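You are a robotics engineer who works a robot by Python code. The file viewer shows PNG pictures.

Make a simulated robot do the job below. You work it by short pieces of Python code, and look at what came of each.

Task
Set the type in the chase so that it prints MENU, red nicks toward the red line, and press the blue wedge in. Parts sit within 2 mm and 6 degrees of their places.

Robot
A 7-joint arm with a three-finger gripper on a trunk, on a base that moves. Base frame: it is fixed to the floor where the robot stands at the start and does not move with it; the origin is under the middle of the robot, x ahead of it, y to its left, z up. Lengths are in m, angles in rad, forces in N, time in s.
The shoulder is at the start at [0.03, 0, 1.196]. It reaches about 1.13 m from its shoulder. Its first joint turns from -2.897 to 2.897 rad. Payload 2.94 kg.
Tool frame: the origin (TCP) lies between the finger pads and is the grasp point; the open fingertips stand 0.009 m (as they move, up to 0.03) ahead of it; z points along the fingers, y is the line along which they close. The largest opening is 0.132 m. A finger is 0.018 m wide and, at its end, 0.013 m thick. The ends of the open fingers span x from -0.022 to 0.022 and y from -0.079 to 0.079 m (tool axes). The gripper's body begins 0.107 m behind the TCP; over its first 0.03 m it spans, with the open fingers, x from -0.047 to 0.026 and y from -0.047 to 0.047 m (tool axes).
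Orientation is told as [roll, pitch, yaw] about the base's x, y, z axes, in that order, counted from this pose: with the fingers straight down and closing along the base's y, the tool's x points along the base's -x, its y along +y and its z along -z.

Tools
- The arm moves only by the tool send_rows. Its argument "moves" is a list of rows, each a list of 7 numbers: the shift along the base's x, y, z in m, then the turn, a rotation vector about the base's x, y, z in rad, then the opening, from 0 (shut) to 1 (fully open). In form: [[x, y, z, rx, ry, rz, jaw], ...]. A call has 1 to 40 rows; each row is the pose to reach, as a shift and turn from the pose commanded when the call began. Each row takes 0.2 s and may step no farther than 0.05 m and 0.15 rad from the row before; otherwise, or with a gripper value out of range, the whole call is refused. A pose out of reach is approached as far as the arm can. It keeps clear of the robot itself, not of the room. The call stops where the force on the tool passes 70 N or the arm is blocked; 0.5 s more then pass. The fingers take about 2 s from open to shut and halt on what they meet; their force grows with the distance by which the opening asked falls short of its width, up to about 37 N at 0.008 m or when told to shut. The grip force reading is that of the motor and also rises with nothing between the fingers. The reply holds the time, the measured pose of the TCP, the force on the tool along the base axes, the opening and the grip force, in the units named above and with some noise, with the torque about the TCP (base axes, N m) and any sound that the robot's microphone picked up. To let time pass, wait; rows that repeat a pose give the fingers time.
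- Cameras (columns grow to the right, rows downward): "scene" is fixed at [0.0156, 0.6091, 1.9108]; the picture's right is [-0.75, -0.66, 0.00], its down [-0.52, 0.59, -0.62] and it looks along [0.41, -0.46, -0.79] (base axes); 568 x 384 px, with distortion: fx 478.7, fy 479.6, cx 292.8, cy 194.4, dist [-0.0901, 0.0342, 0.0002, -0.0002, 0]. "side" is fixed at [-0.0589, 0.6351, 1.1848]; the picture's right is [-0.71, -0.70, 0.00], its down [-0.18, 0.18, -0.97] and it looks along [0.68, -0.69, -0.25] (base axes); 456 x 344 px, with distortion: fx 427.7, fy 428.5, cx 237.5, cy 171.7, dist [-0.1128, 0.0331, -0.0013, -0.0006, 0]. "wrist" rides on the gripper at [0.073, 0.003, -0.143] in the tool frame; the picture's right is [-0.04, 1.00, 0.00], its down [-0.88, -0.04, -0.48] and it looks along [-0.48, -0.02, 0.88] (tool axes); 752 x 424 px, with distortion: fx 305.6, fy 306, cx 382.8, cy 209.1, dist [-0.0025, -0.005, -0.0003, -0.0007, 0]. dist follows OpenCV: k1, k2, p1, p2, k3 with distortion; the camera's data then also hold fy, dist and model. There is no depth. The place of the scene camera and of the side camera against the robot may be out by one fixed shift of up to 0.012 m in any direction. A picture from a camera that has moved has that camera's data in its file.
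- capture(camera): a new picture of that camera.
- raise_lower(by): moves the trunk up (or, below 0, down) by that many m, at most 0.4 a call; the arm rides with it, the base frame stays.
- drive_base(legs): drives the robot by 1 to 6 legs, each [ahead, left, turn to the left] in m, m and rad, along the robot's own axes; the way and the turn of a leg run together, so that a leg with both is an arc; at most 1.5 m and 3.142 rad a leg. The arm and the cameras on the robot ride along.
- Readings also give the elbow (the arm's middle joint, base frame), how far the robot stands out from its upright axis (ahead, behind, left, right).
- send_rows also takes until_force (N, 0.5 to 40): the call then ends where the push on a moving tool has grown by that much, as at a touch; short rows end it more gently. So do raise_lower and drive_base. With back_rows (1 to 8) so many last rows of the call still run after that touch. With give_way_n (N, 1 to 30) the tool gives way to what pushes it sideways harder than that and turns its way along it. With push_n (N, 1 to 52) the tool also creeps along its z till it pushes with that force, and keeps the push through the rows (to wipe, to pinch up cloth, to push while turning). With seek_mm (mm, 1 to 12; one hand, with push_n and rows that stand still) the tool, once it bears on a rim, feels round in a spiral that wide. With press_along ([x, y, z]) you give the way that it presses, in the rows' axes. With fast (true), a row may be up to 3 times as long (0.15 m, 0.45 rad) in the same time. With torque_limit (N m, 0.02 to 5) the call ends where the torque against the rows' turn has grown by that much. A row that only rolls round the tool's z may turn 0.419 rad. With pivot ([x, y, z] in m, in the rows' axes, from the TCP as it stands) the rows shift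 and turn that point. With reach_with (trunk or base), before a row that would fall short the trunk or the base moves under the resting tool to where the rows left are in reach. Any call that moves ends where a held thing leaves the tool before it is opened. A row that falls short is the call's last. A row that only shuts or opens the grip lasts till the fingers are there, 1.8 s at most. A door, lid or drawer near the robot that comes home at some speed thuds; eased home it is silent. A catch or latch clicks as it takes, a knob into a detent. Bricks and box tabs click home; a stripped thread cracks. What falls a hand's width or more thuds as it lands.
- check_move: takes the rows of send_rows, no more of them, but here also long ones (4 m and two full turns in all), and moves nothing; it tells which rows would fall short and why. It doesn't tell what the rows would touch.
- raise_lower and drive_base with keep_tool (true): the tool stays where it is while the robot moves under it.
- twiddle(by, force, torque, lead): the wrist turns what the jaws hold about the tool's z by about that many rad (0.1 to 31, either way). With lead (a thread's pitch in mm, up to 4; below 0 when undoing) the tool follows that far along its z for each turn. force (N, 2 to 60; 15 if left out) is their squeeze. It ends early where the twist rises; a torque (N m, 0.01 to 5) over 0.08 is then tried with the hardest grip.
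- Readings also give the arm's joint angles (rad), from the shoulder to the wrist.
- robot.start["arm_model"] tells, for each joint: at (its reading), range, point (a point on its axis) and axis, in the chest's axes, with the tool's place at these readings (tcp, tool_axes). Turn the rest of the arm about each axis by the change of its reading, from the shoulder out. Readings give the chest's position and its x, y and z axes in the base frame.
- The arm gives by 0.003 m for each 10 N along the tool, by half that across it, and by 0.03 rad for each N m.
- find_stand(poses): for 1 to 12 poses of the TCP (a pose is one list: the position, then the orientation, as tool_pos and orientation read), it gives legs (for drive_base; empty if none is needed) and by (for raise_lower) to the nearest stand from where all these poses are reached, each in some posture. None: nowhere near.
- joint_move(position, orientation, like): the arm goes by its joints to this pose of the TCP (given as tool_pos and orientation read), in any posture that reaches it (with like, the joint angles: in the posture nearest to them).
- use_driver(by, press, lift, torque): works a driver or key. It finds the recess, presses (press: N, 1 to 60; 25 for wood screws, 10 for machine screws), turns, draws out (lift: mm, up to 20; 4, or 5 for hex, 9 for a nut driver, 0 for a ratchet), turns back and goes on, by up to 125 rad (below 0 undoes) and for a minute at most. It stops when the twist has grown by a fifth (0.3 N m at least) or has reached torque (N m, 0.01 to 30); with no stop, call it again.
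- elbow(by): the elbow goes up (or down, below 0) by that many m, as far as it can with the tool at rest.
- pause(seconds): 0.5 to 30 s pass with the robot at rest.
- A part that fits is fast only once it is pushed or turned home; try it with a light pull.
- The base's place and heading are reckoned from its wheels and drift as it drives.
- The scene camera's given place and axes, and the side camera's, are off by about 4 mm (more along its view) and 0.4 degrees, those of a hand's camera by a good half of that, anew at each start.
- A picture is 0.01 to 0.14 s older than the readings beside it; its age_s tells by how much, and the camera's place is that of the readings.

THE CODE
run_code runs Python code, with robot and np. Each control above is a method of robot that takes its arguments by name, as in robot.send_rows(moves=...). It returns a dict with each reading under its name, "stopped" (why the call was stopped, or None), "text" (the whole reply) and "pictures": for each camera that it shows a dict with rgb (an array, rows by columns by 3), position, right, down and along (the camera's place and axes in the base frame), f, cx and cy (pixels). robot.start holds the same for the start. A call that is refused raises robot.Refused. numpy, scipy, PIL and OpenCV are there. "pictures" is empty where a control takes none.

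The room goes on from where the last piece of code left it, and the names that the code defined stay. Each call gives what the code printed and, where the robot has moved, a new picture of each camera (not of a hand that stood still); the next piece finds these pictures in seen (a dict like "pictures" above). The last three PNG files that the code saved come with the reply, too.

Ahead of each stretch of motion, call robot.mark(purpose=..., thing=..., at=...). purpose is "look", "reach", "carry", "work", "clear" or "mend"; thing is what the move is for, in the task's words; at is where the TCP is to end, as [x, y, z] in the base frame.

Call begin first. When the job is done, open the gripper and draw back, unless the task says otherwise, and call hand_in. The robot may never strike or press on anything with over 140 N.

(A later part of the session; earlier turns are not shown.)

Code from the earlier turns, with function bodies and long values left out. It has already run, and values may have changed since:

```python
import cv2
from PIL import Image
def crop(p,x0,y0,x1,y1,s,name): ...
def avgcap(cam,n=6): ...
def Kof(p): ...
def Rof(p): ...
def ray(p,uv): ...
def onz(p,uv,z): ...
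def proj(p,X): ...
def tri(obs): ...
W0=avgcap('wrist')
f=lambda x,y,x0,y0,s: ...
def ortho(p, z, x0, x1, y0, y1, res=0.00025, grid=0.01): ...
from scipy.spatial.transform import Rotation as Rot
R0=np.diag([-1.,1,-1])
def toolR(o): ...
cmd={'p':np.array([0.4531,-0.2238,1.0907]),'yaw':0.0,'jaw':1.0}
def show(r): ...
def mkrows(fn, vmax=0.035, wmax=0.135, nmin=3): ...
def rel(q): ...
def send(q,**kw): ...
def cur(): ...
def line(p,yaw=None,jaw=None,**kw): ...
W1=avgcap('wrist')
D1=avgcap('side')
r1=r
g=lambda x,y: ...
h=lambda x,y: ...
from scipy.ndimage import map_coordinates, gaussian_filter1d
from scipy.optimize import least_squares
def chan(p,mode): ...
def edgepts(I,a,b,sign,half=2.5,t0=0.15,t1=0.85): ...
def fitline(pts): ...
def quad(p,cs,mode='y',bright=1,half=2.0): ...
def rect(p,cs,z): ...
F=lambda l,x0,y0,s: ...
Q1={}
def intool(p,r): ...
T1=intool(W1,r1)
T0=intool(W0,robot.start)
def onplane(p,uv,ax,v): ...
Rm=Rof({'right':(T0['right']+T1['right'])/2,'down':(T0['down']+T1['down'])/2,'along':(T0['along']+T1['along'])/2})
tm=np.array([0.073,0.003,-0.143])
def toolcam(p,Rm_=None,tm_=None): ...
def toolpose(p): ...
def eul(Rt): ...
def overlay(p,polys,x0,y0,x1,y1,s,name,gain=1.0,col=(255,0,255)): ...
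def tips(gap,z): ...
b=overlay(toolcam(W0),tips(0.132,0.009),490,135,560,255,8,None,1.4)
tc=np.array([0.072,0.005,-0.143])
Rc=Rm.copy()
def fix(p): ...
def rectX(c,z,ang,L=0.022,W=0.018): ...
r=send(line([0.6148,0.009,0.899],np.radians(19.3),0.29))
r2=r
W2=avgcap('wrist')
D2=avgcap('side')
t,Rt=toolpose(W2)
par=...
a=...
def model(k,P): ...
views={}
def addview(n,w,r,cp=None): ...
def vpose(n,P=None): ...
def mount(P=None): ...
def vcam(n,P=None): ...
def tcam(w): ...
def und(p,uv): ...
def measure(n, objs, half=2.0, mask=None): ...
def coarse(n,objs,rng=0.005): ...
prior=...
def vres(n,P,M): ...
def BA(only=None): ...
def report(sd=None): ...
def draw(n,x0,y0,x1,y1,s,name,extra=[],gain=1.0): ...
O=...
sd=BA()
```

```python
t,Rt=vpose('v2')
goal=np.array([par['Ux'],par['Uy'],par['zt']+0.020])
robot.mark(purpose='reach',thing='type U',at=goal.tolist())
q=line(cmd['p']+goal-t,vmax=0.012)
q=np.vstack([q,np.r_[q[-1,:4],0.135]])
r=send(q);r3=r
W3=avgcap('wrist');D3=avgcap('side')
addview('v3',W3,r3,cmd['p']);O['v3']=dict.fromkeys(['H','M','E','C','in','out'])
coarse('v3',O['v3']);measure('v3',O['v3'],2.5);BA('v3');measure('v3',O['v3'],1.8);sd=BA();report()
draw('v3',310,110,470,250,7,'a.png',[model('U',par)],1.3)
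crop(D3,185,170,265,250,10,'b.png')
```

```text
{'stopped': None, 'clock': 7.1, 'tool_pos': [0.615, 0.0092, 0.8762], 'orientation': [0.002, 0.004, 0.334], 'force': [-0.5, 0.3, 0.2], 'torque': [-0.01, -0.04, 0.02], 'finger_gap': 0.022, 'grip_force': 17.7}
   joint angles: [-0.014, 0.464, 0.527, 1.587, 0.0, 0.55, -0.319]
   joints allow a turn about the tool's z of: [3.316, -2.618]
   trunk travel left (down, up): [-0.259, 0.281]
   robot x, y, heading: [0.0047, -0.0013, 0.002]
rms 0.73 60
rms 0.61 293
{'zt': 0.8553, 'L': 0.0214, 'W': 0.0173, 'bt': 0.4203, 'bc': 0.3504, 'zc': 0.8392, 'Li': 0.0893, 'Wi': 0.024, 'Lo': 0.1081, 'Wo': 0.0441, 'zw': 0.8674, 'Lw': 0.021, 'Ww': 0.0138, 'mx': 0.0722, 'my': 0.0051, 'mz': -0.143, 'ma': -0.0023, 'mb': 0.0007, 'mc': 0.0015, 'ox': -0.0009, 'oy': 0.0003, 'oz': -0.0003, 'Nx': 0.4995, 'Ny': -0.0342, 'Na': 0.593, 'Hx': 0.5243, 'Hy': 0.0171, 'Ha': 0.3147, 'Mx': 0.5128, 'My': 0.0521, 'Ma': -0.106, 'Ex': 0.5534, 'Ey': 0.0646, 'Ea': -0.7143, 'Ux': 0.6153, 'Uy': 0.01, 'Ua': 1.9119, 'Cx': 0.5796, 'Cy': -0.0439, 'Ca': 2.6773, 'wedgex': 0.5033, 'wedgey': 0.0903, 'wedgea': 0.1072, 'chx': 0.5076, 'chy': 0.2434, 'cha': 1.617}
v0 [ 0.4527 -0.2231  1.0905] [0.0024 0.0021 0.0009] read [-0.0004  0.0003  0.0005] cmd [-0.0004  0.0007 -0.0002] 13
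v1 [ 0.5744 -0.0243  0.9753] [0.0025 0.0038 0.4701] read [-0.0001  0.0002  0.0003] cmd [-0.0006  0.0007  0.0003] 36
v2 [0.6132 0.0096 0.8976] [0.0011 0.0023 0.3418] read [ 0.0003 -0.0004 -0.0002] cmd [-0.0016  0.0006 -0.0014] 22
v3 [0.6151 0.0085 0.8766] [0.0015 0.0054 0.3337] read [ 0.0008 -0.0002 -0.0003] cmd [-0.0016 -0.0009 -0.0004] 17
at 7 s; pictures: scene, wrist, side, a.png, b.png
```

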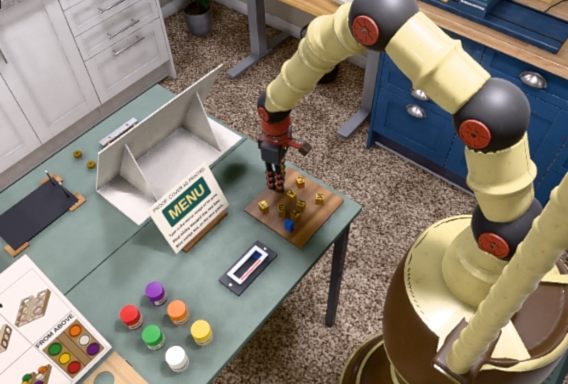

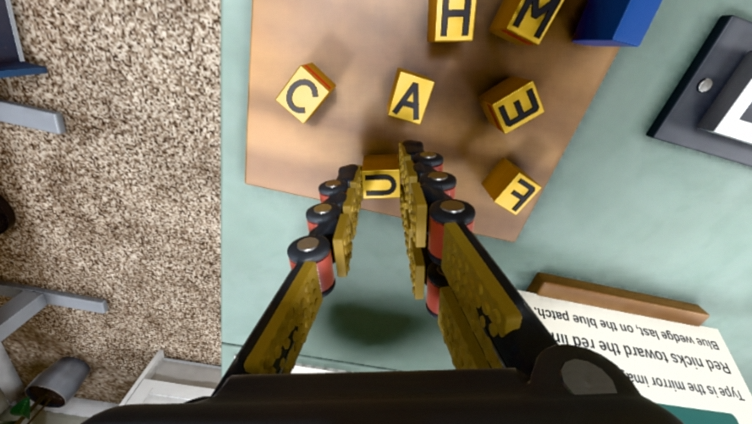

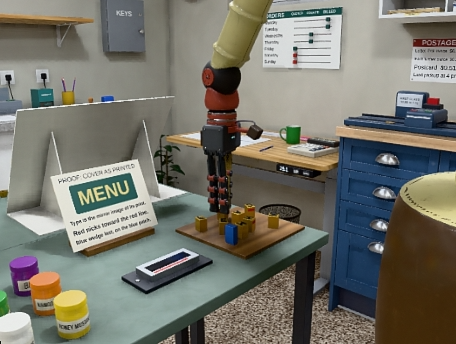

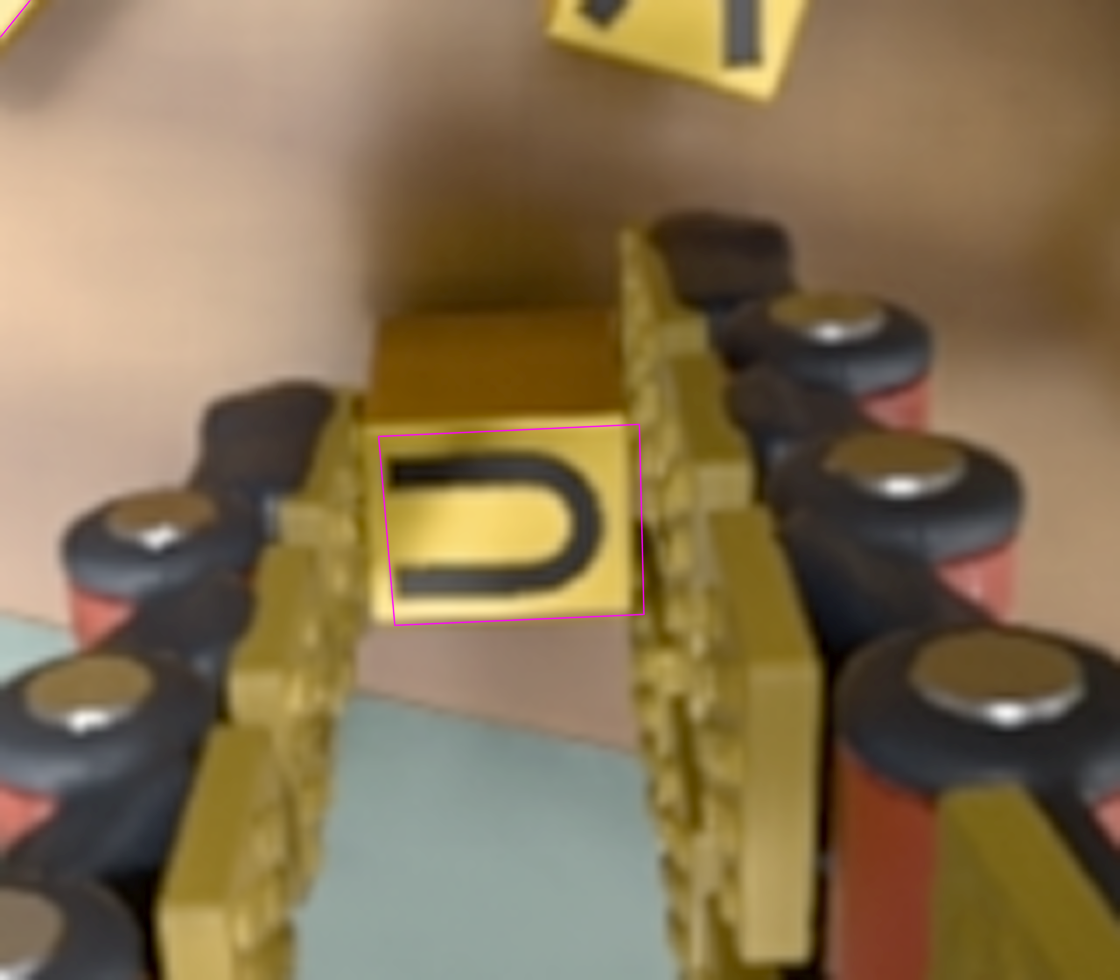

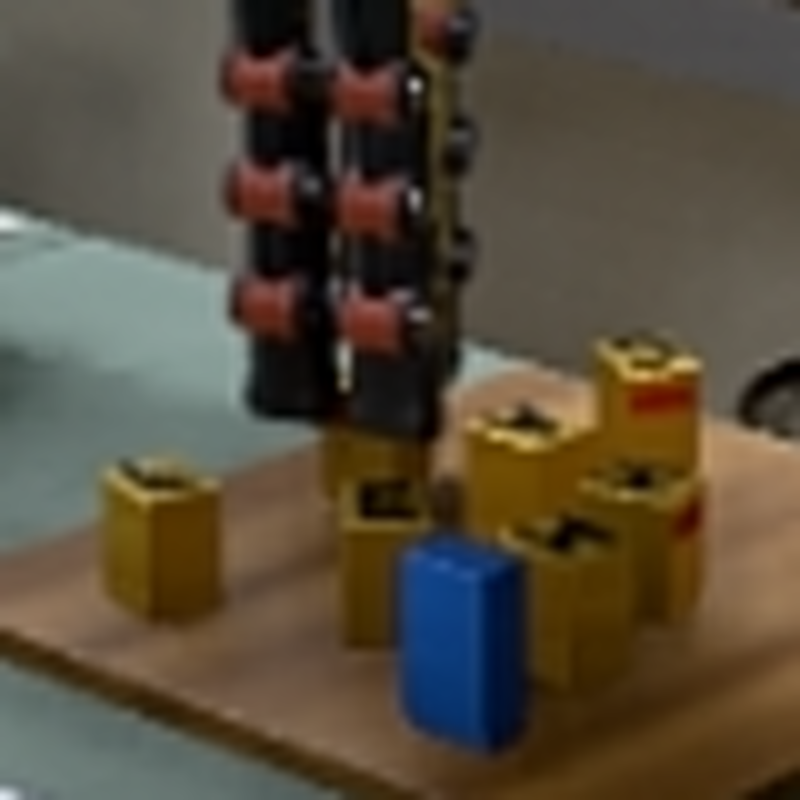

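```python
def sm(x): x=np.clip(x,0,1);return x*x*(3-2*x)
def arc(p,yaw,ztop,jaw=None,up=0.7,dn=0.7,jw=(0.25,0.6),**kw):
    # rise, cross, sink with rounded corners; up/dn: share of the rise/sink that is straight
    a=cur();p=np.array(p,float);jaw=a[4] if jaw is None else jaw
    z1=a[2]+(ztop-a[2])*up;z2=p[2]+(ztop-p[2])*dn;k=0.25
    def fn(s):
        if s<0.15: u,z=0,a[2]+(z1-a[2])*s/0.15
        elif s<0.35: w=(s-0.15)/0.2;u,z=k*w*w,ztop-(ztop-z1)*(1-w)**2
        elif s<0.65: u,z=k+(1-2*k)*(s-0.35)/0.3,ztop
        elif s<0.85: w=(s-0.65)/0.2;u,z=1-k*(1-w)**2,ztop-(ztop-z2)*w*w
        else: u,z=1,z2+(p[2]-z2)*(s-0.85)/0.15
        return np.r_[a[:2]+(p[:2]-a[:2])*u,z,a[3]+(yaw-a[3])*u,a[4]+(jaw-a[4])*sm((s-jw[0])/(jw[1]-jw[0]))]
    return mkrows(fn,**kw)
def chpt(s,c=0.):
    a=par['cha'];return np.array([par['chx']+s*np.cos(a)+c*np.sin(a),par['chy']+s*np.sin(a)-c*np.cos(a)])
def chco(X):
    a=par['cha'];d=np.array(X)[...,:2]-[par['chx'],par['chy']];return np.stack([d@[np.cos(a),np.sin(a)],d@[np.sin(a),-np.cos(a)]],-1)
off=lambda:np.array([par['ox'],par['oy'],par['oz']])
prior['L']=(0.022,0.0002);prior['W']=(0.018,0.0003)
zin={'U':vpose('v3')[0][2]-par['zt']}
goal=np.r_[chpt(0.033),0.899]
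robot.mark(purpose='carry',thing='type U',at=[*chpt(0.035),0.877])
q=arc(goal-off(),par['cha'],0.935,dn=0.3);print(len(q))
r=send(q);r4=r
W4=avgcap('wrist');D4=avgcap('side')
addview('v4',W4,r4,cmd['p'])
overlay(vcam('v4'),[model('in',par),model('out',par)],290,0,480,230,5,'a.png')
crop(D4,110,210,220,300,10,'b.png')
```

```text
14
{'stopped': None, 'clock': 10.4, 'tool_pos': [0.5055, 0.2769, 0.9004], 'orientation': [-0.001, 0.0, 1.619], 'force': [-0.6, 0.4, -0.4], 'torque': [-0.01, -0.01, -0.02], 'finger_gap': 0.022, 'grip_force': 18.3}
   joint angles: [-0.543, 0.356, 0.559, 1.681, -0.012, 0.527, -1.065]
   joints allow a turn about the tool's z of: [4.014, -1.92]
   trunk travel left (down, up): [-0.259, 0.281]
   robot x, y, heading: [0.0047, -0.0013, 0.002]
at 10 s; pictures: scene, wrist, side, a.png, b.png
```

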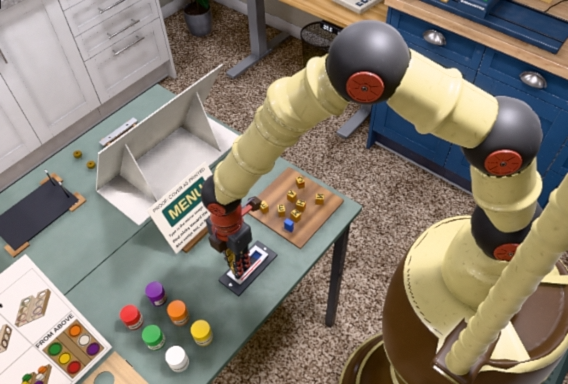

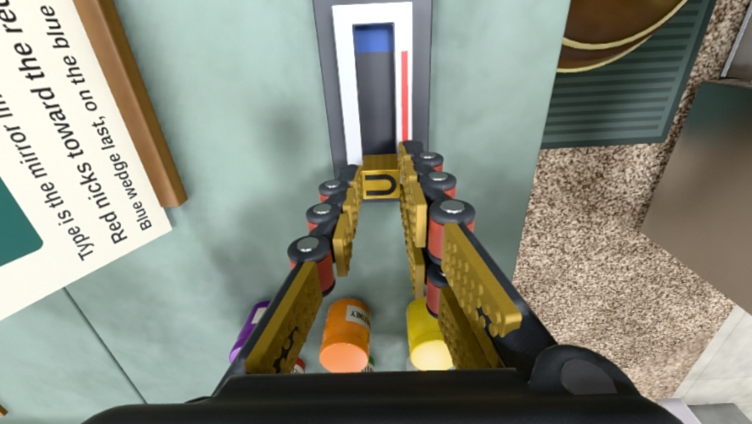

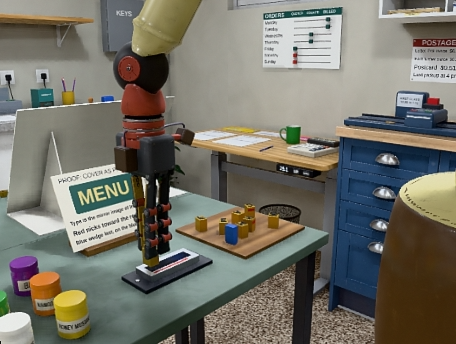

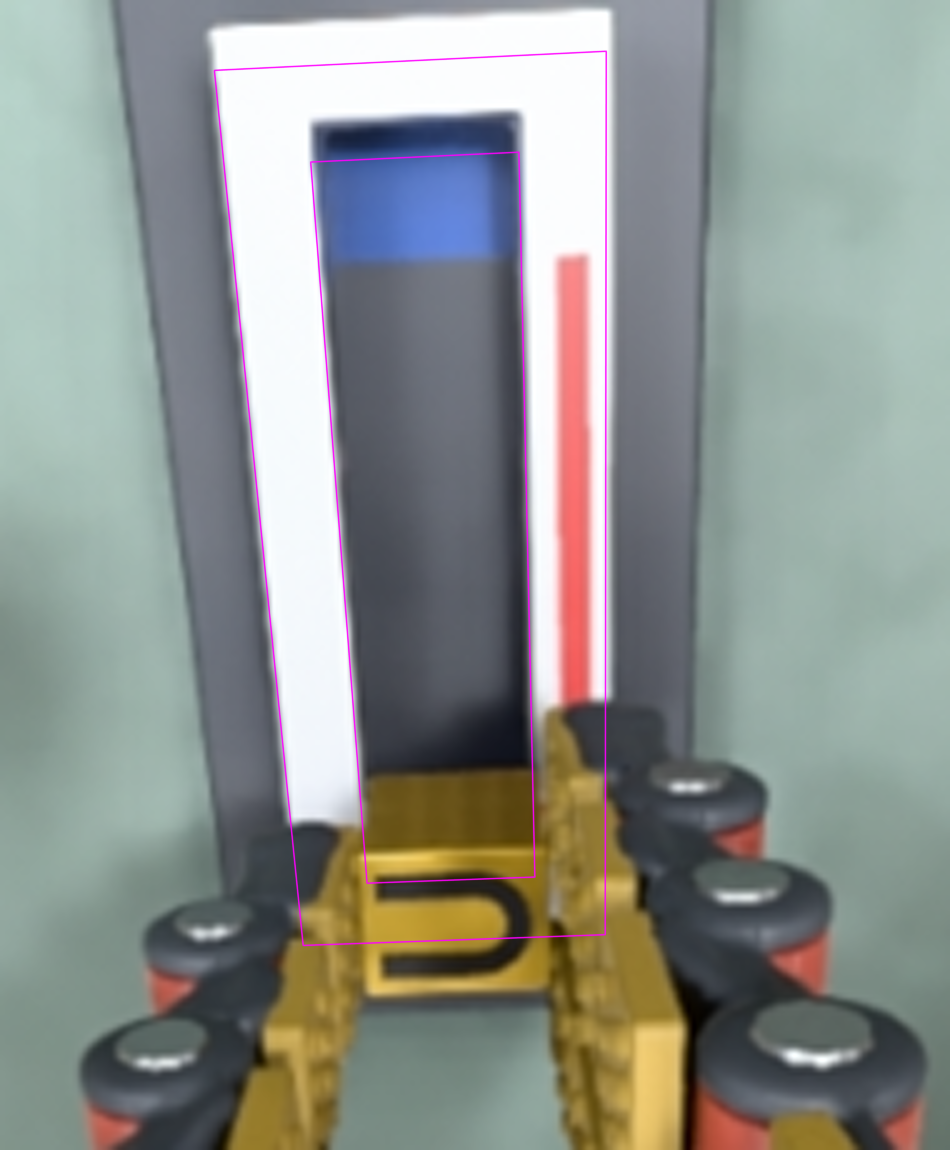

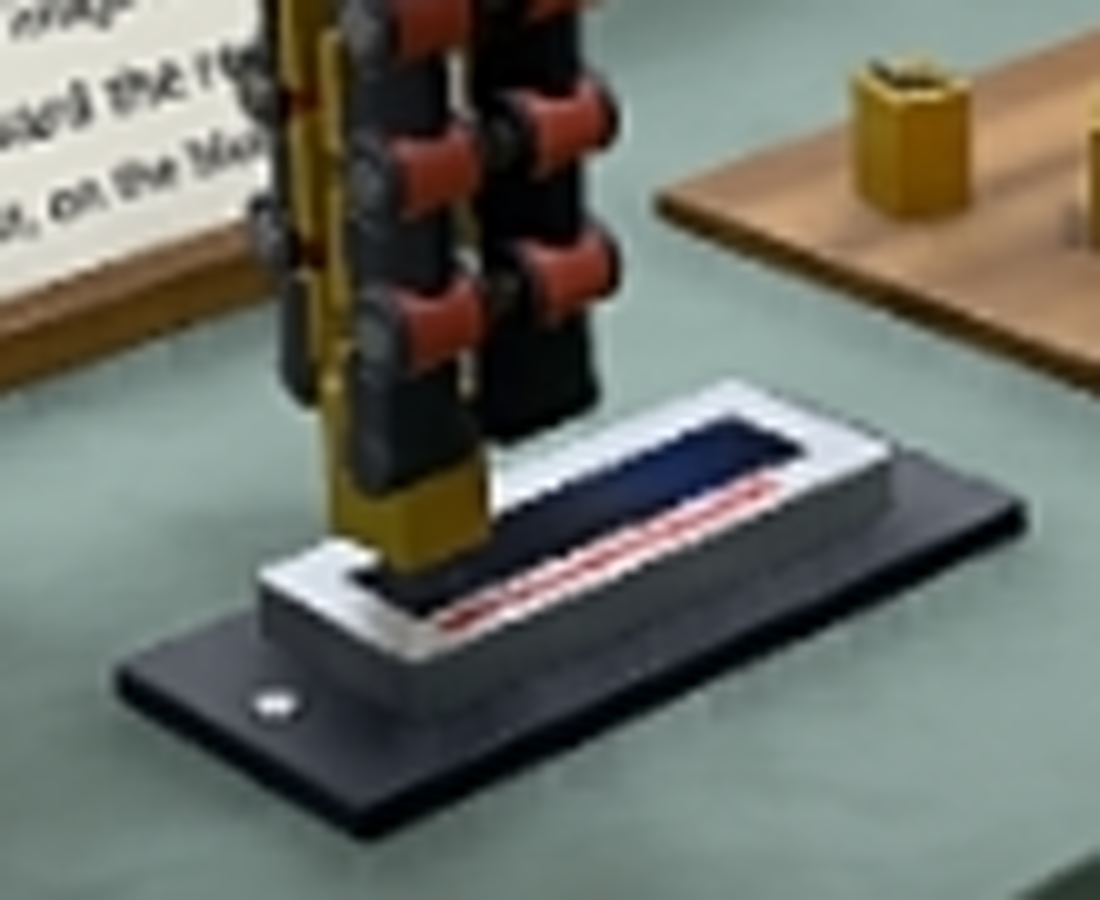

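```python
O['v4']={'in':[(0,0.25,0.95),1,(2,0.05,0.75)],'out':[(0,0.42,0.95),1,(2,0.05,0.75)]}
coarse('v4',O['v4'],0.007);measure('v4',O['v4'],2.5);BA();measure('v4',O['v4'],1.8);sd=BA();report(sd)
def held(w,z,L=0.022,W=0.018,mode='y',name=None,H=0.030):
    # top face of the held piece in the tool frame
    c=tcam(w);I=chan(c,mode);x=np.array([0.,0.,np.pi/2])
    for half in (3.5,2.0):
        X=rectX(x[:2],z,x[2],L,W);cs=proj(c,X);ctr=cs.mean(0);E={}
        for i in (0,2):
            a,b=cs[i],cs[(i+1)%4];d=b-a;nn=np.array([d[1],-d[0]]);o=np.sign(nn@((a+b)/2-ctr))
            pts=edgepts(I,a,b,-o,half,0.1,0.9)
            if len(pts)>5:
                Y=np.array([onplane(c,u,2,z) for u in pts]);E[i]=(np.median(Y[:,0]),np.polyfit(Y[:,1],Y[:,0],1)[0])
        if len(E)==2: x[0]=(E[0][0]+E[2][0])/2
    print('held edges',E,'x',x[0])
    if name: overlay(c,[rectX(x[:2],z,x[2],L,W),rectX(x[:2],z+H,x[2],L,W)],340,135,425,215,11,name,1.3)
    return x
zin['U']=vpose('v3')[0][2]-par['zt'];print(zin)
hx=held(W4,zin['U'],name='b.png')
t,Rt=vpose('v4')
bot=rectX(hx[:2],zin['U']+0.03,np.pi/2)@Rt.T+t
print('bottom',chco(bot),bot[:,2])
draw('v4',290,0,480,230,5,'a.png',[bot])
c=vcam('v4')
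for nm,uv,z in [('blue edge',f(420,260,290,0,5),par['zc']-0.012),('blue edge',f(420,260,290,0,5),par['zc']-0.015),('end floor',f(420,150,290,0,5),par['zc']-0.012),('red end',f(572,256,290,0,5),par['zc'])]:
    print(nm,chco(onz(c,uv,z)))
c=vcam('v1')
for dz in (0.010,0.012,0.014,0.016): print(dz,chco(onz(c,f(487,255,550,105,7),par['zc']-dz)),chco(onz(c,f(503,452,550,105,7),par['zc']-dz)))
print('red',chco(onz(c,f(662,375,550,105,7),par['zc'])),chco(onz(c,f(1055,560,550,105,7),par['zc'])))
for dz in (0.026,0.028,0.030,0.032): print(dz,onz(c,f(285,813,330,10,5),par['zt']-dz),onz(c,f(278,861,330,10,5),par['zt']),onz(c,f(711,491,330,10,5),par['zt']-dz),onz(c,f(747,528,330,10,5),par['zt']))
```

```text
rms 0.66 322
rms 0.66 322
{'zt': (0.8557, 0.0022), 'L': (0.0215, 0.0002), 'W': (0.0174, 0.0001), 'bt': (0.3151, 0.0934), 'bc': (0.4305, 0.1059), 'zc': (0.8408, 0.0023), 'Li': (0.0891, 0.0006), 'Wi': (0.0242, 0.0002), 'Lo': (0.1073, 0.0006), 'Wo': (0.0439, 0.0003), 'zw': (0.868, 0.0023), 'Lw': (0.0212, 0.0003), 'Ww': (0.014, 0.0003), 'mx': (0.0712, 0.0008), 'my': (0.0038, 0.001), 'mz': (-0.143, 0.002), 'ma': (-0.0023, 0.0019), 'mb': (0.0019, 0.0022), 'mc': (0.0017, 0.0026), 'ox': (-0.0012, 0.0005), 'oy': (0.0005, 0.0005), 'oz': (-0.0003, 0.0005), 'Nx': (0.5011, 0.0009), 'Ny': (-0.035, 0.0009), 'Na': (0.5933, 0.0116), 'Hx': (0.5258, 0.0009), 'Hy': (0.0162, 0.0008), 'Ha': (0.3153, 0.006), 'Mx': (0.5143, 0.0009), 'My': (0.0511, 0.0008), 'Ma': (-0.1048, 0.0061), 'Ex': (0.5549, 0.001), 'Ey': (0.0637, 0.0009), 'Ea': (-0.7136, 0.0059), 'Ux': (0.6167, 0.0012), 'Uy': (0.0091, 0.001), 'Ua': (1.9125, 0.0084), 'Cx': (0.5812, 0.0011), 'Cy': (-0.0447, 0.001), 'Ca': (2.6779, 0.0057), 'wedgex': (0.5049, 0.0009), 'wedgey': (0.0891, 0.0009), 'wedgea': (0.1082, 0.0139), 'chx': (0.5091, 0.001), 'chy':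 (0.2408, 0.0011), 'cha': (1.6171, 0.003)}
v0 [ 0.4526 -0.2228  1.0905] [ 0.0027  0.002  -0.0003] read [-0.0005  0.0006  0.0005] cmd [-0.0005  0.001  -0.0002] 13
v1 [ 0.5742 -0.0246  0.9753] [0.0019 0.004  0.4701] read [-0.0003 -0.0001  0.0003] cmd [-0.0008  0.0004  0.0003] 36
v2 [0.6131 0.0095 0.8978] [0.0012 0.0025 0.3422] read [ 0.0003 -0.0005 -0.    ] cmd [-0.0017  0.0005 -0.0012] 22
v3 [0.615  0.0084 0.8768] [0.0021 0.0056 0.3342] read [ 0.0007 -0.0004 -0.0001] cmd [-0.0016 -0.001  -0.0002] 17
v4 [0.5049 0.2774 0.899 ] [-0.0003  0.0002  1.619 ] read [ 0.0005  0.0002 -0.0004] cmd [-0.0021  0.0014 -0.0004] 6
{'U': np.float64(0.021136141465933345)}
held edges {0: (np.float64(-0.010511978111485049), np.float64(-0.003984171347202344)), 2: (np.float64(0.007642643214388331), np.float64(-0.0017792520177544392))} x -0.0014346674485483588
bottom [[ 0.0471 -0.0136]
 [ 0.0472  0.0084]
 [ 0.0292  0.0085]
 [ 0.0291 -0.0135]] [0.8478 0.8478 0.8478 0.8478]
blue edge [-0.0297  0.0006]
blue edge [-0.0297  0.0007]
end floor [-0.0415 -0.0001]
red end [-0.0297 -0.0176]
0.01 [-0.0544 -0.0218] [-0.0319 -0.0001]
0.012 [-0.0528 -0.0219] [-0.0301  0.    ]
0.014 [-0.0511 -0.0219] [-0.0283  0.0001]
0.016 [-0.0494 -0.022 ] [-0.0265  0.0002]
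red [-0.0287 -0.0175] [ 0.0447 -0.0176]
0.026 [ 0.6118 -0.0036  0.8297] [ 0.6118 -0.0052  0.8557] [0.5228 0.0408 0.8297] [0.5242 0.0411 0.8557]
0.028 [ 0.6125 -0.0032  0.8277] [ 0.6118 -0.0052  0.8557] [0.5228 0.0415 0.8277] [0.5242 0.0411 0.8557]
0.03 [ 0.6132 -0.0029  0.8257] [ 0.6118 -0.0052  0.8557] [0.5229 0.0421 0.8257] [0.5242 0.0411 0.8557]
0.032 [ 0.6139 -0.0025  0.8237] [ 0.6118 -0.0052  0.8557] [0.523  0.0428 0.8237] [0.5242 0.0411 0.8557]
at 10 s; pictures: b.png, a.png
```

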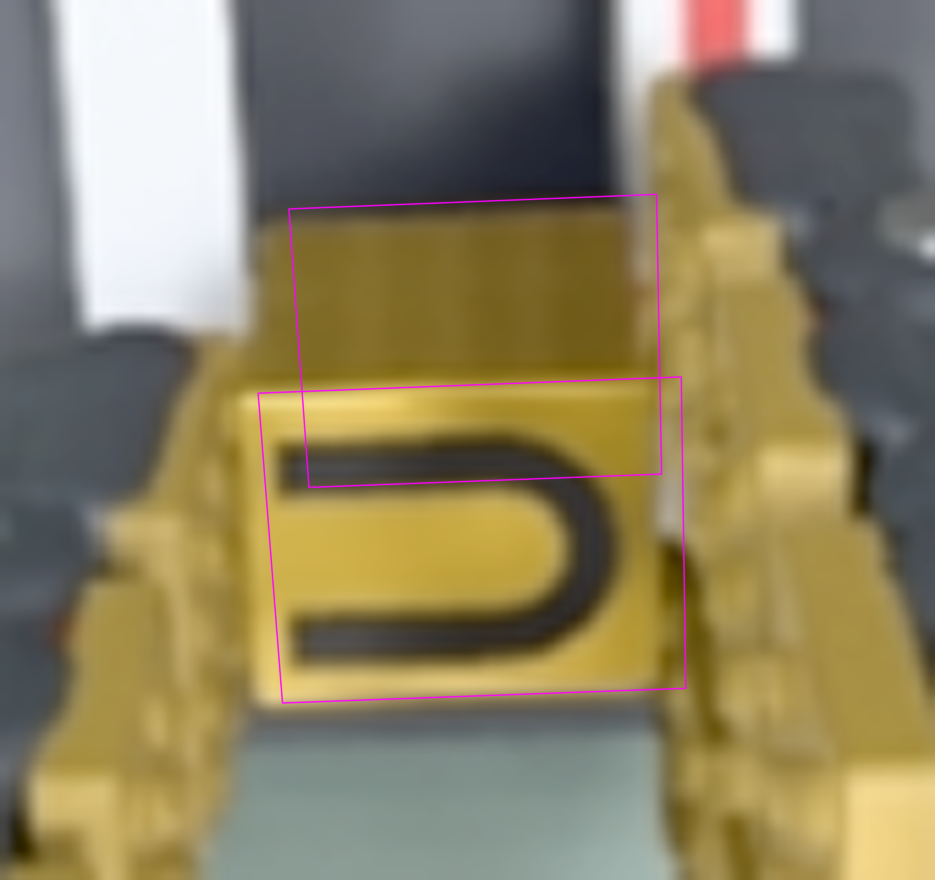

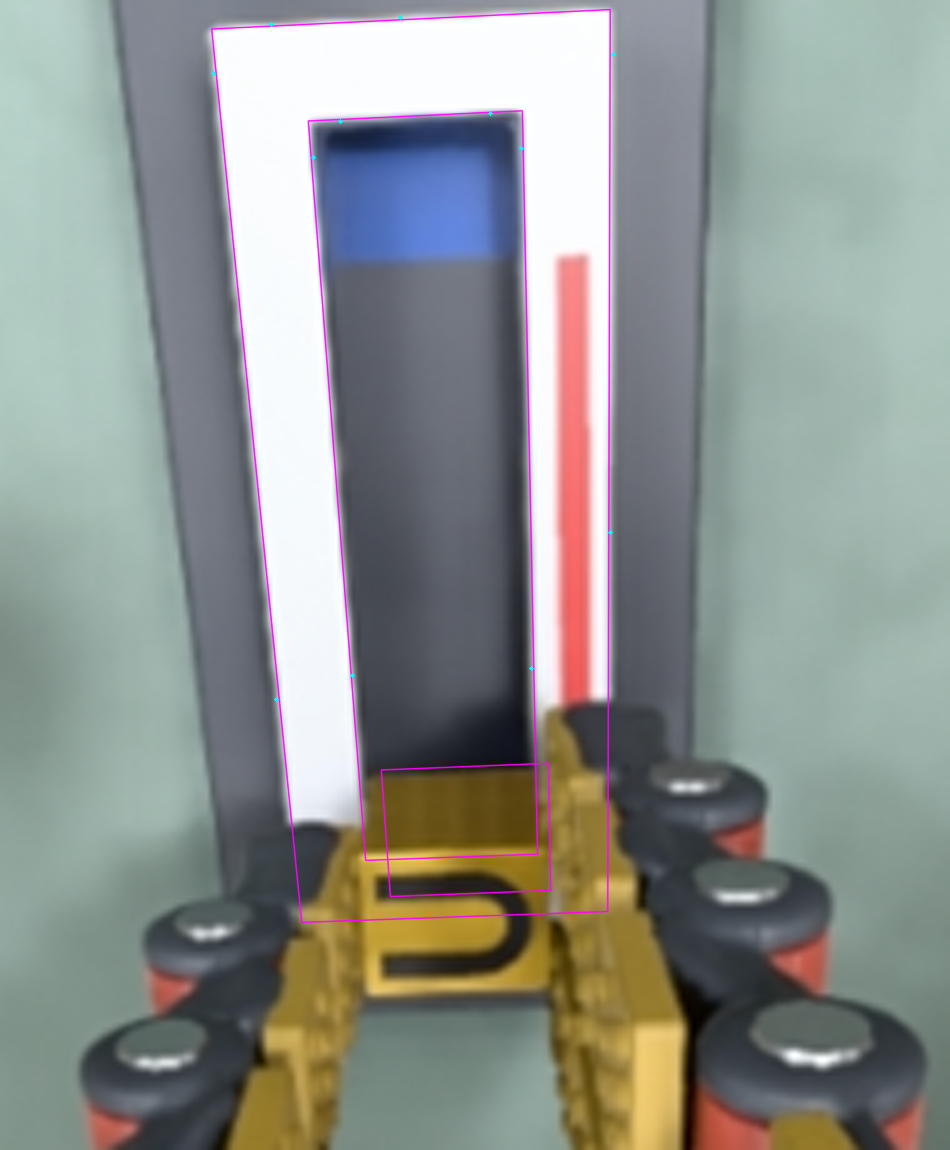

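```python
def chvec(ds,dc): return np.r_[chpt(ds,dc)-chpt(0,0),0]
a=cur();d=chvec(0.033-0.0381,0.0011)
q=[np.r_[a[:3]+d*u+[0,0,-z],a[3:]] for u,z in [(0.5,0.001),(1,0.004),(1,0.007),(1,0.0095),(1,0.012),(1,0.0145),(1,0.017),(1,0.0195),(1,0.021)]]
robot.mark(purpose='carry',thing='type U',at=[*chpt(0.034),0.877])
r=send(q,until_force=5);r5=r
W5=avgcap('wrist');D5=avgcap('side')
def locate(n,w,r,objs,full=False,rng=0.004):
    addview(n,w,r,cmd['p'] if cmd.get('ok',True) and not r['stopped'] else None);O[n]=objs
    coarse(n,objs,rng);measure(n,objs,2.5);BA(n);measure(n,objs,1.8);BA(None if full else n)
    t,Rt=vpose(n);print(n,t,eul(Rt),'chase co',chco(t),'cmd err',t-cmd['p']);return t,Rt
t,Rt=locate('v5',W5,r5,{'in':[(0,0.35,0.95),1,(2,0.05,0.7)],'out':[(0,0.45,0.95),1,(2,0.05,0.7)]})
hx=held(W5,zin['U'],H=0.026)
top=rectX([hx[0],-0.0013],zin['U'],np.pi/2)@Rt.T+t
print(chco(top),top[:,2])
draw('v5',290,0,480,230,5,'a.png',[top])
crop(D5,110,210,220,300,10,'b.png')
```

```text
{'stopped': None, 'clock': 12.4, 'tool_pos': [0.508, 0.2729, 0.879], 'orientation': [-0.001, 0.0, 1.619], 'force': [-0.2, -0.2, 0.6], 'torque': [-0.01, 0.02, 0.01], 'finger_gap': 0.022, 'grip_force': 18.0}
   joint angles: [-0.531, 0.389, 0.574, 1.669, -0.014, 0.492, -1.073]
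   joints allow a turn about the tool's z of: [4.014, -1.92]
   trunk travel left (down, up): [-0.259, 0.281]
   robot x, y, heading: [0.0047, -0.0013, 0.002]
rms 0.8 40
rms 0.8 40
v5 [0.5067 0.2714 0.8783] [0.0002 0.0008 1.618 ] chase co [ 0.0307 -0.001 ] cmd err [-0.0016  0.0004  0.    ]
held edges {2: (np.float64(0.007762808451453482), np.float64(-0.0011609210327105021))} x -0.0003219333533923639
[[ 0.04   -0.0107]
 [ 0.04    0.0113]
 [ 0.022   0.0113]
 [ 0.022  -0.0107]] [0.8572 0.8572 0.8572 0.8572]
at 12 s; pictures: scene, wrist, side, a.png, b.png
```

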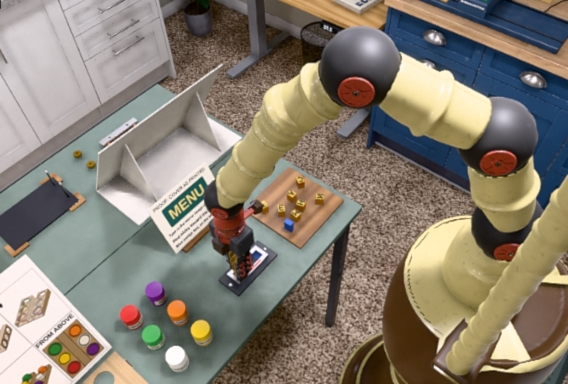

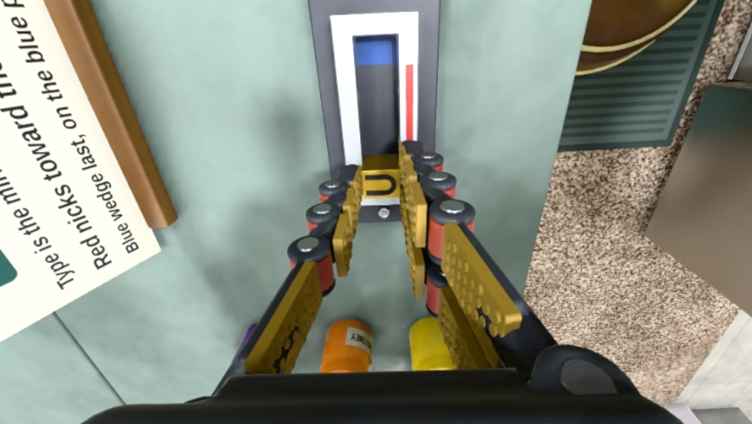

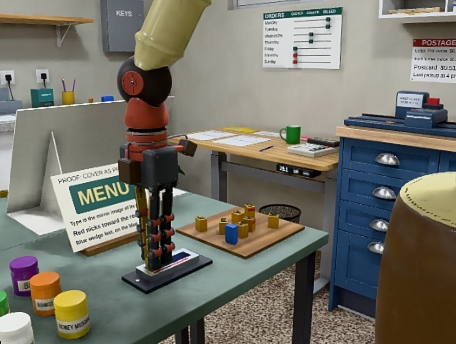

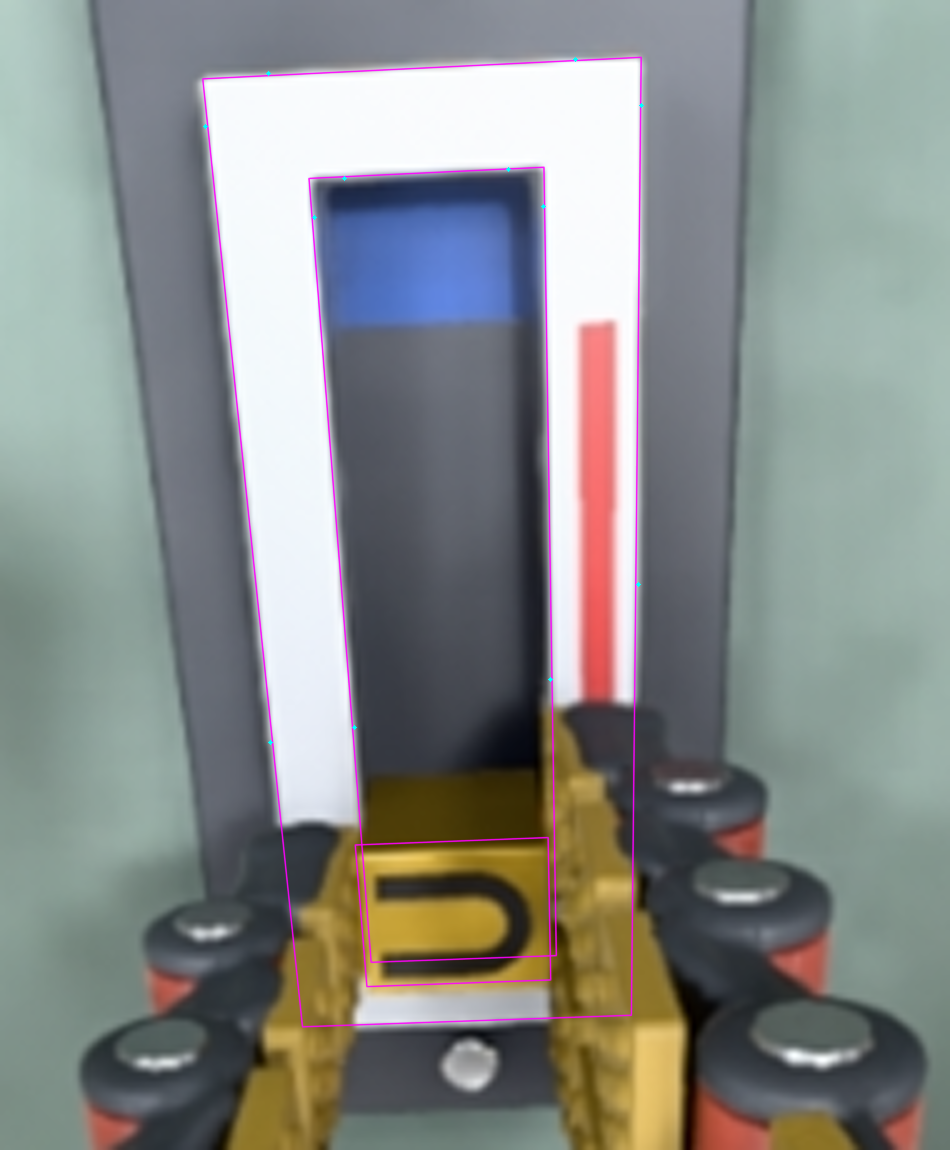

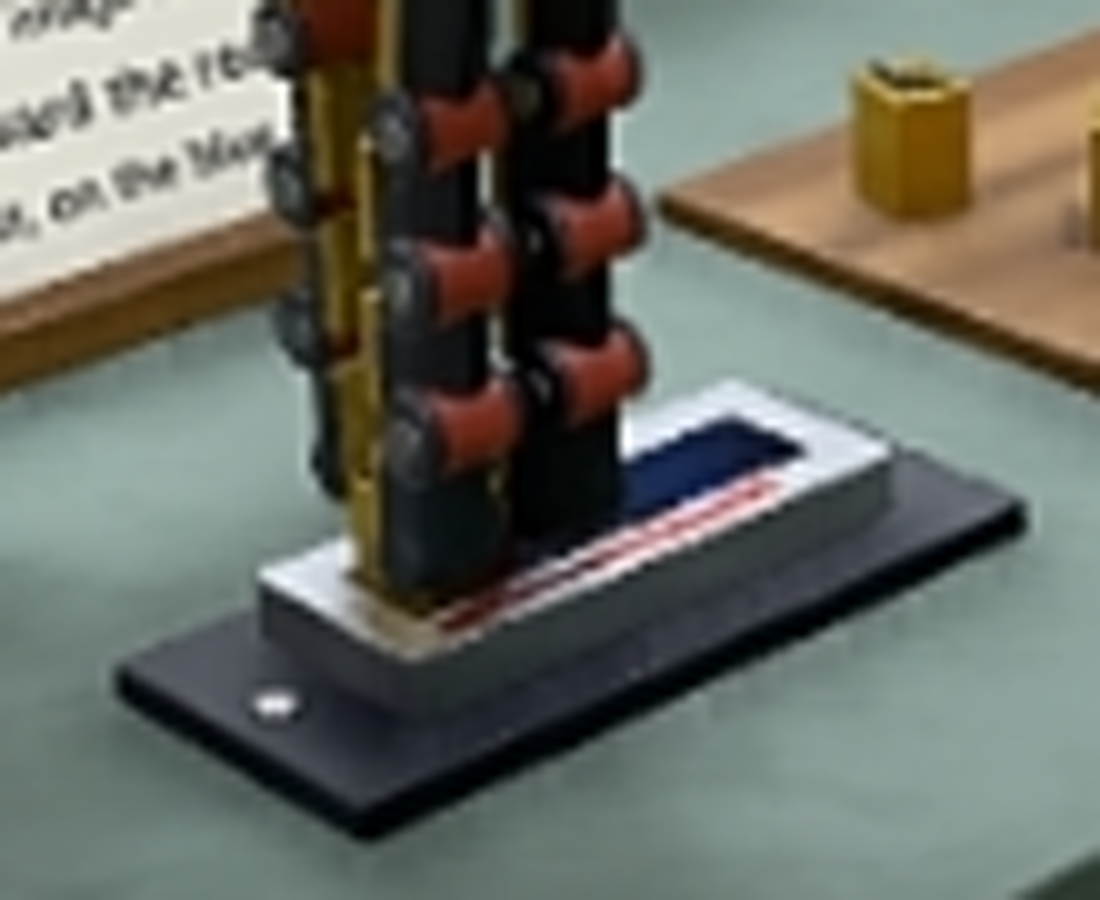

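```python
a=cur()
q=[np.r_[a[:3]+chvec(s,0)+[0,0,-z],a[3:]] for s,z in [(0.001,0.0004),(0.0018,0.0008),(0.0024,0.001),(0.0029,0.001),(0.0033,0.001),(0.0037,0.001),(0.0041,0.001)]]
robot.mark(purpose='carry',thing='type U',at=[*chpt(0.034),0.877])
r=send(q,until_force=2.5);r6=r
W6=avgcap('wrist');D6=avgcap('side')
t,Rt=locate('v6',W6,r6,{'in':[(0,0.35,0.95),1,(2,0.05,0.7)],'out':[(0,0.45,0.95),1,(2,0.05,0.7),(3,0.25,0.65)]})
hx=held(W6,zin['U'],H=0.026)
top=rectX([-0.0014,-0.0013],zin['U'],np.pi/2)@Rt.T+t
print(chco(top),top[:,2])
draw('v6',290,0,480,230,5,'a.png',[top])
```

```text
{'stopped': "stopped in row 7: the force on the tool changed by as much as was asked; the commanded pose now lies on the row's line, as far along as the tool got", 'clock': 14.5, 'tool_pos': [0.5075, 0.2765, 0.8774], 'orientation': [0.0, 0.002, 1.619], 'force': [0.3, 0.0, 1.9], 'torque': [-0.03, 0.03, -0.05], 'finger_gap': 0.022, 'grip_force': 17.3}
   joint angles: [-0.538, 0.394, 0.574, 1.662, -0.016, 0.494, -1.066]
   joints allow a turn about the tool's z of: [4.014, -1.92]
   trunk travel left (down, up): [-0.259, 0.281]
   robot x, y, heading: [0.0047, -0.0013, 0.002]
   stopped in row 7: the force on the tool changed by as much as was asked; the commanded pose now lies on the row's line, as far along as the tool got
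rms 0.86 39
rms 0.87 39
v6 [0.5064 0.2748 0.8764] [0.0005 0.0022 1.618 ] chase co [ 0.0341 -0.0011] cmd err [-0.0011 -0.0017 -0.001 ]
held edges {0: (np.float64(-0.008395310787691915), np.float64(0.15312607226254016))} x 0.0
[[ 0.0444 -0.0109]
 [ 0.0445  0.0111]
 [ 0.0265  0.0112]
 [ 0.0264 -0.0108]] [0.8552 0.8552 0.8552 0.8552]
at 15 s; pictures: scene, wrist, side, a.png
```

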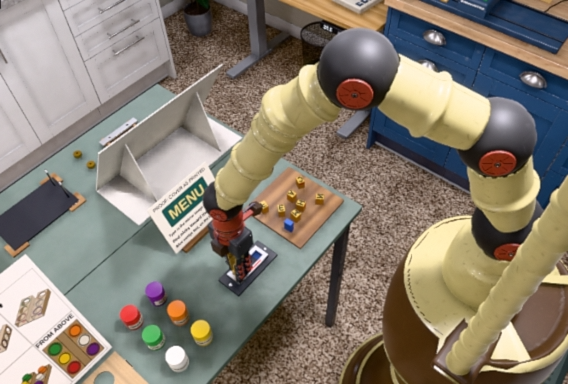

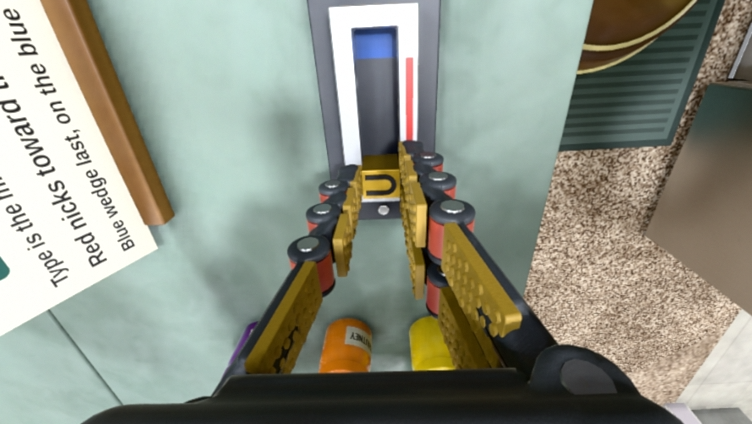

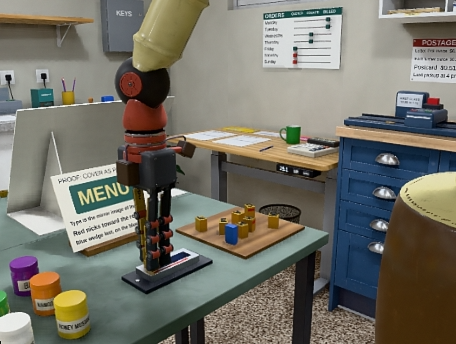

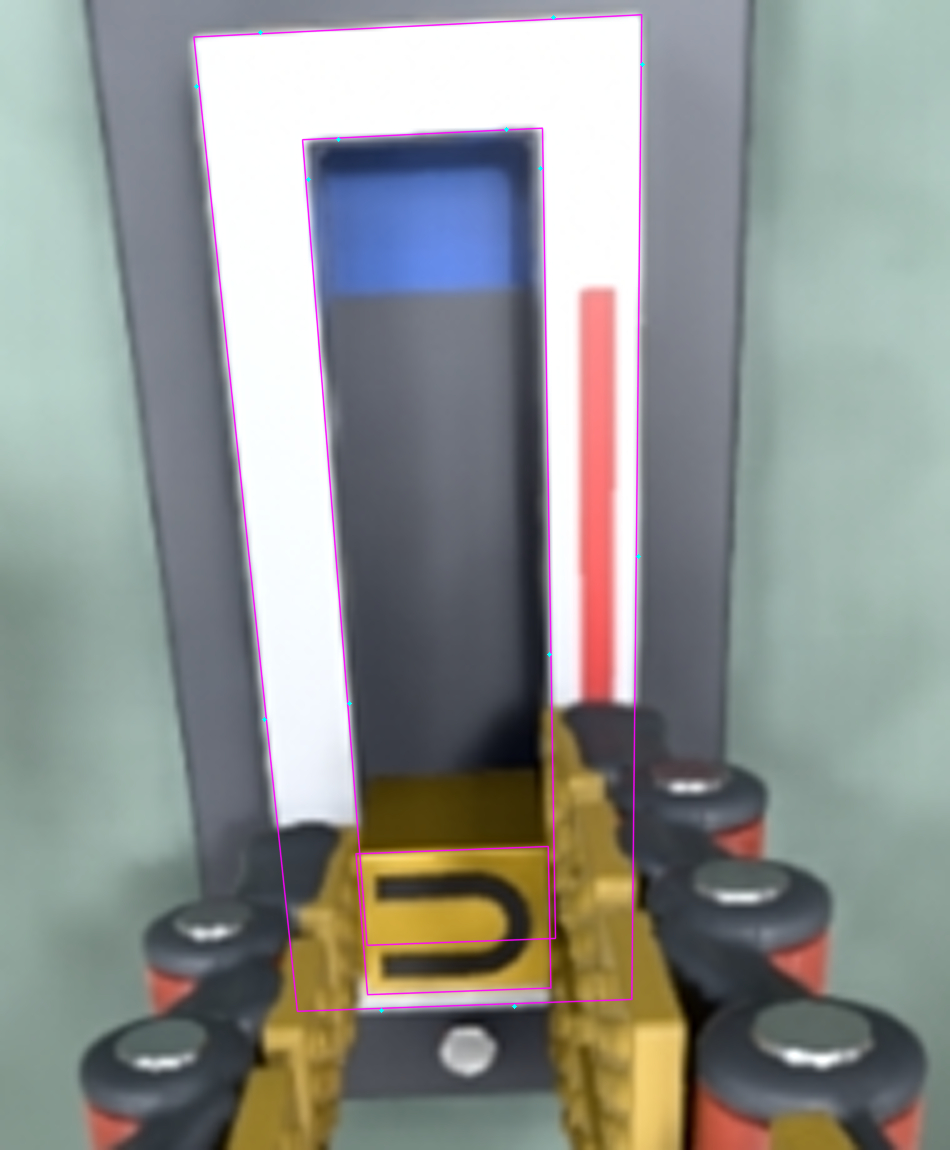

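```python
cmd['p']=np.array(q[5][:3])
gpix=proj(tcam(W4),[-0.0012,-0.0013,0.021])[0]   # where the middle between the pads shows
gctr=lambda z=0.021:onplane(tcam(W4),gpix,2,0.021)*[1,1,0]+[0,0,z]
def graspgoal(k,yaw,dx=0.,z=0.021):
    zz=par['zw'] if k=='wedge' else par['zt']
    return np.array([par[k+'x'],par[k+'y'],zz])-toolR([0,0,yaw])@(gctr(z)+[dx,0,0])
robot.mark(purpose='clear',thing='type U',at=cmd['p'].tolist())
r=send([np.r_[cur()[:4],0.25]])
Wr=avgcap('wrist',3)
yaw=par['Na']-np.pi/2;goal=graspgoal('N',yaw,-0.001)
robot.mark(purpose='reach',thing='type N',at=goal.tolist())
q=arc(goal+[0,0,0.022]-off(),yaw,0.93,0.29,up=0.5,dn=0.3);print(len(q),robot.check_move(moves=rel(q))['text'])
r=send(q);r7=r
W7=avgcap('wrist');D7=avgcap('side');S7=avgcap('scene')
addview('v7',W7,r7,cmd['p'])
overlay(vcam('v7'),[model(k,par) for k in 'NHMEC'],280,0,620,260,4,'a.png')
crop(D7,110,190,320,300,6,'b.png');crop(Wr,290,0,480,230,4,'c.png')
```

```text
{'stopped': None, 'clock': 15.5, 'tool_pos': [0.508, 0.2738, 0.8767], 'orientation': [0.001, 0.001, 1.619], 'force': [0.0, 1.1, -0.3], 'torque': [0.0, 0.0, 0.0], 'finger_gap': 0.0327, 'grip_force': 0.0}
   mean force: [-0.09, 0.33, 0.17]
   joint angles: [-0.536, 0.398, 0.572, 1.66, -0.016, 0.496, -1.068]
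   joints allow a turn about the tool's z of: [4.014, -1.92]
   trunk travel left (down, up): [-0.259, 0.281]
   robot x, y, heading: [0.0047, -0.0013, 0.002]
23 every row is in reach
{'stopped': None, 'clock': 20.5, 'tool_pos': [0.5004, -0.032, 0.9001], 'orientation': [-0.005, -0.003, -0.977], 'force': [-0.2, -0.2, 0.2], 'torque': [0.02, 0.02, 0.04], 'finger_gap': 0.0385, 'grip_force': 0.0}
   joint angles: [0.072, 0.204, 0.637, 1.864, -0.002, 0.422, 0.908]
   joints allow a turn about the tool's z of: [2.094, -3.84]
   trunk travel left (down, up): [-0.259, 0.281]
   robot x, y, heading: [0.0047, -0.0013, 0.002]
at 20 s; pictures: scene, wrist, side, a.png, b.png, c.png
```

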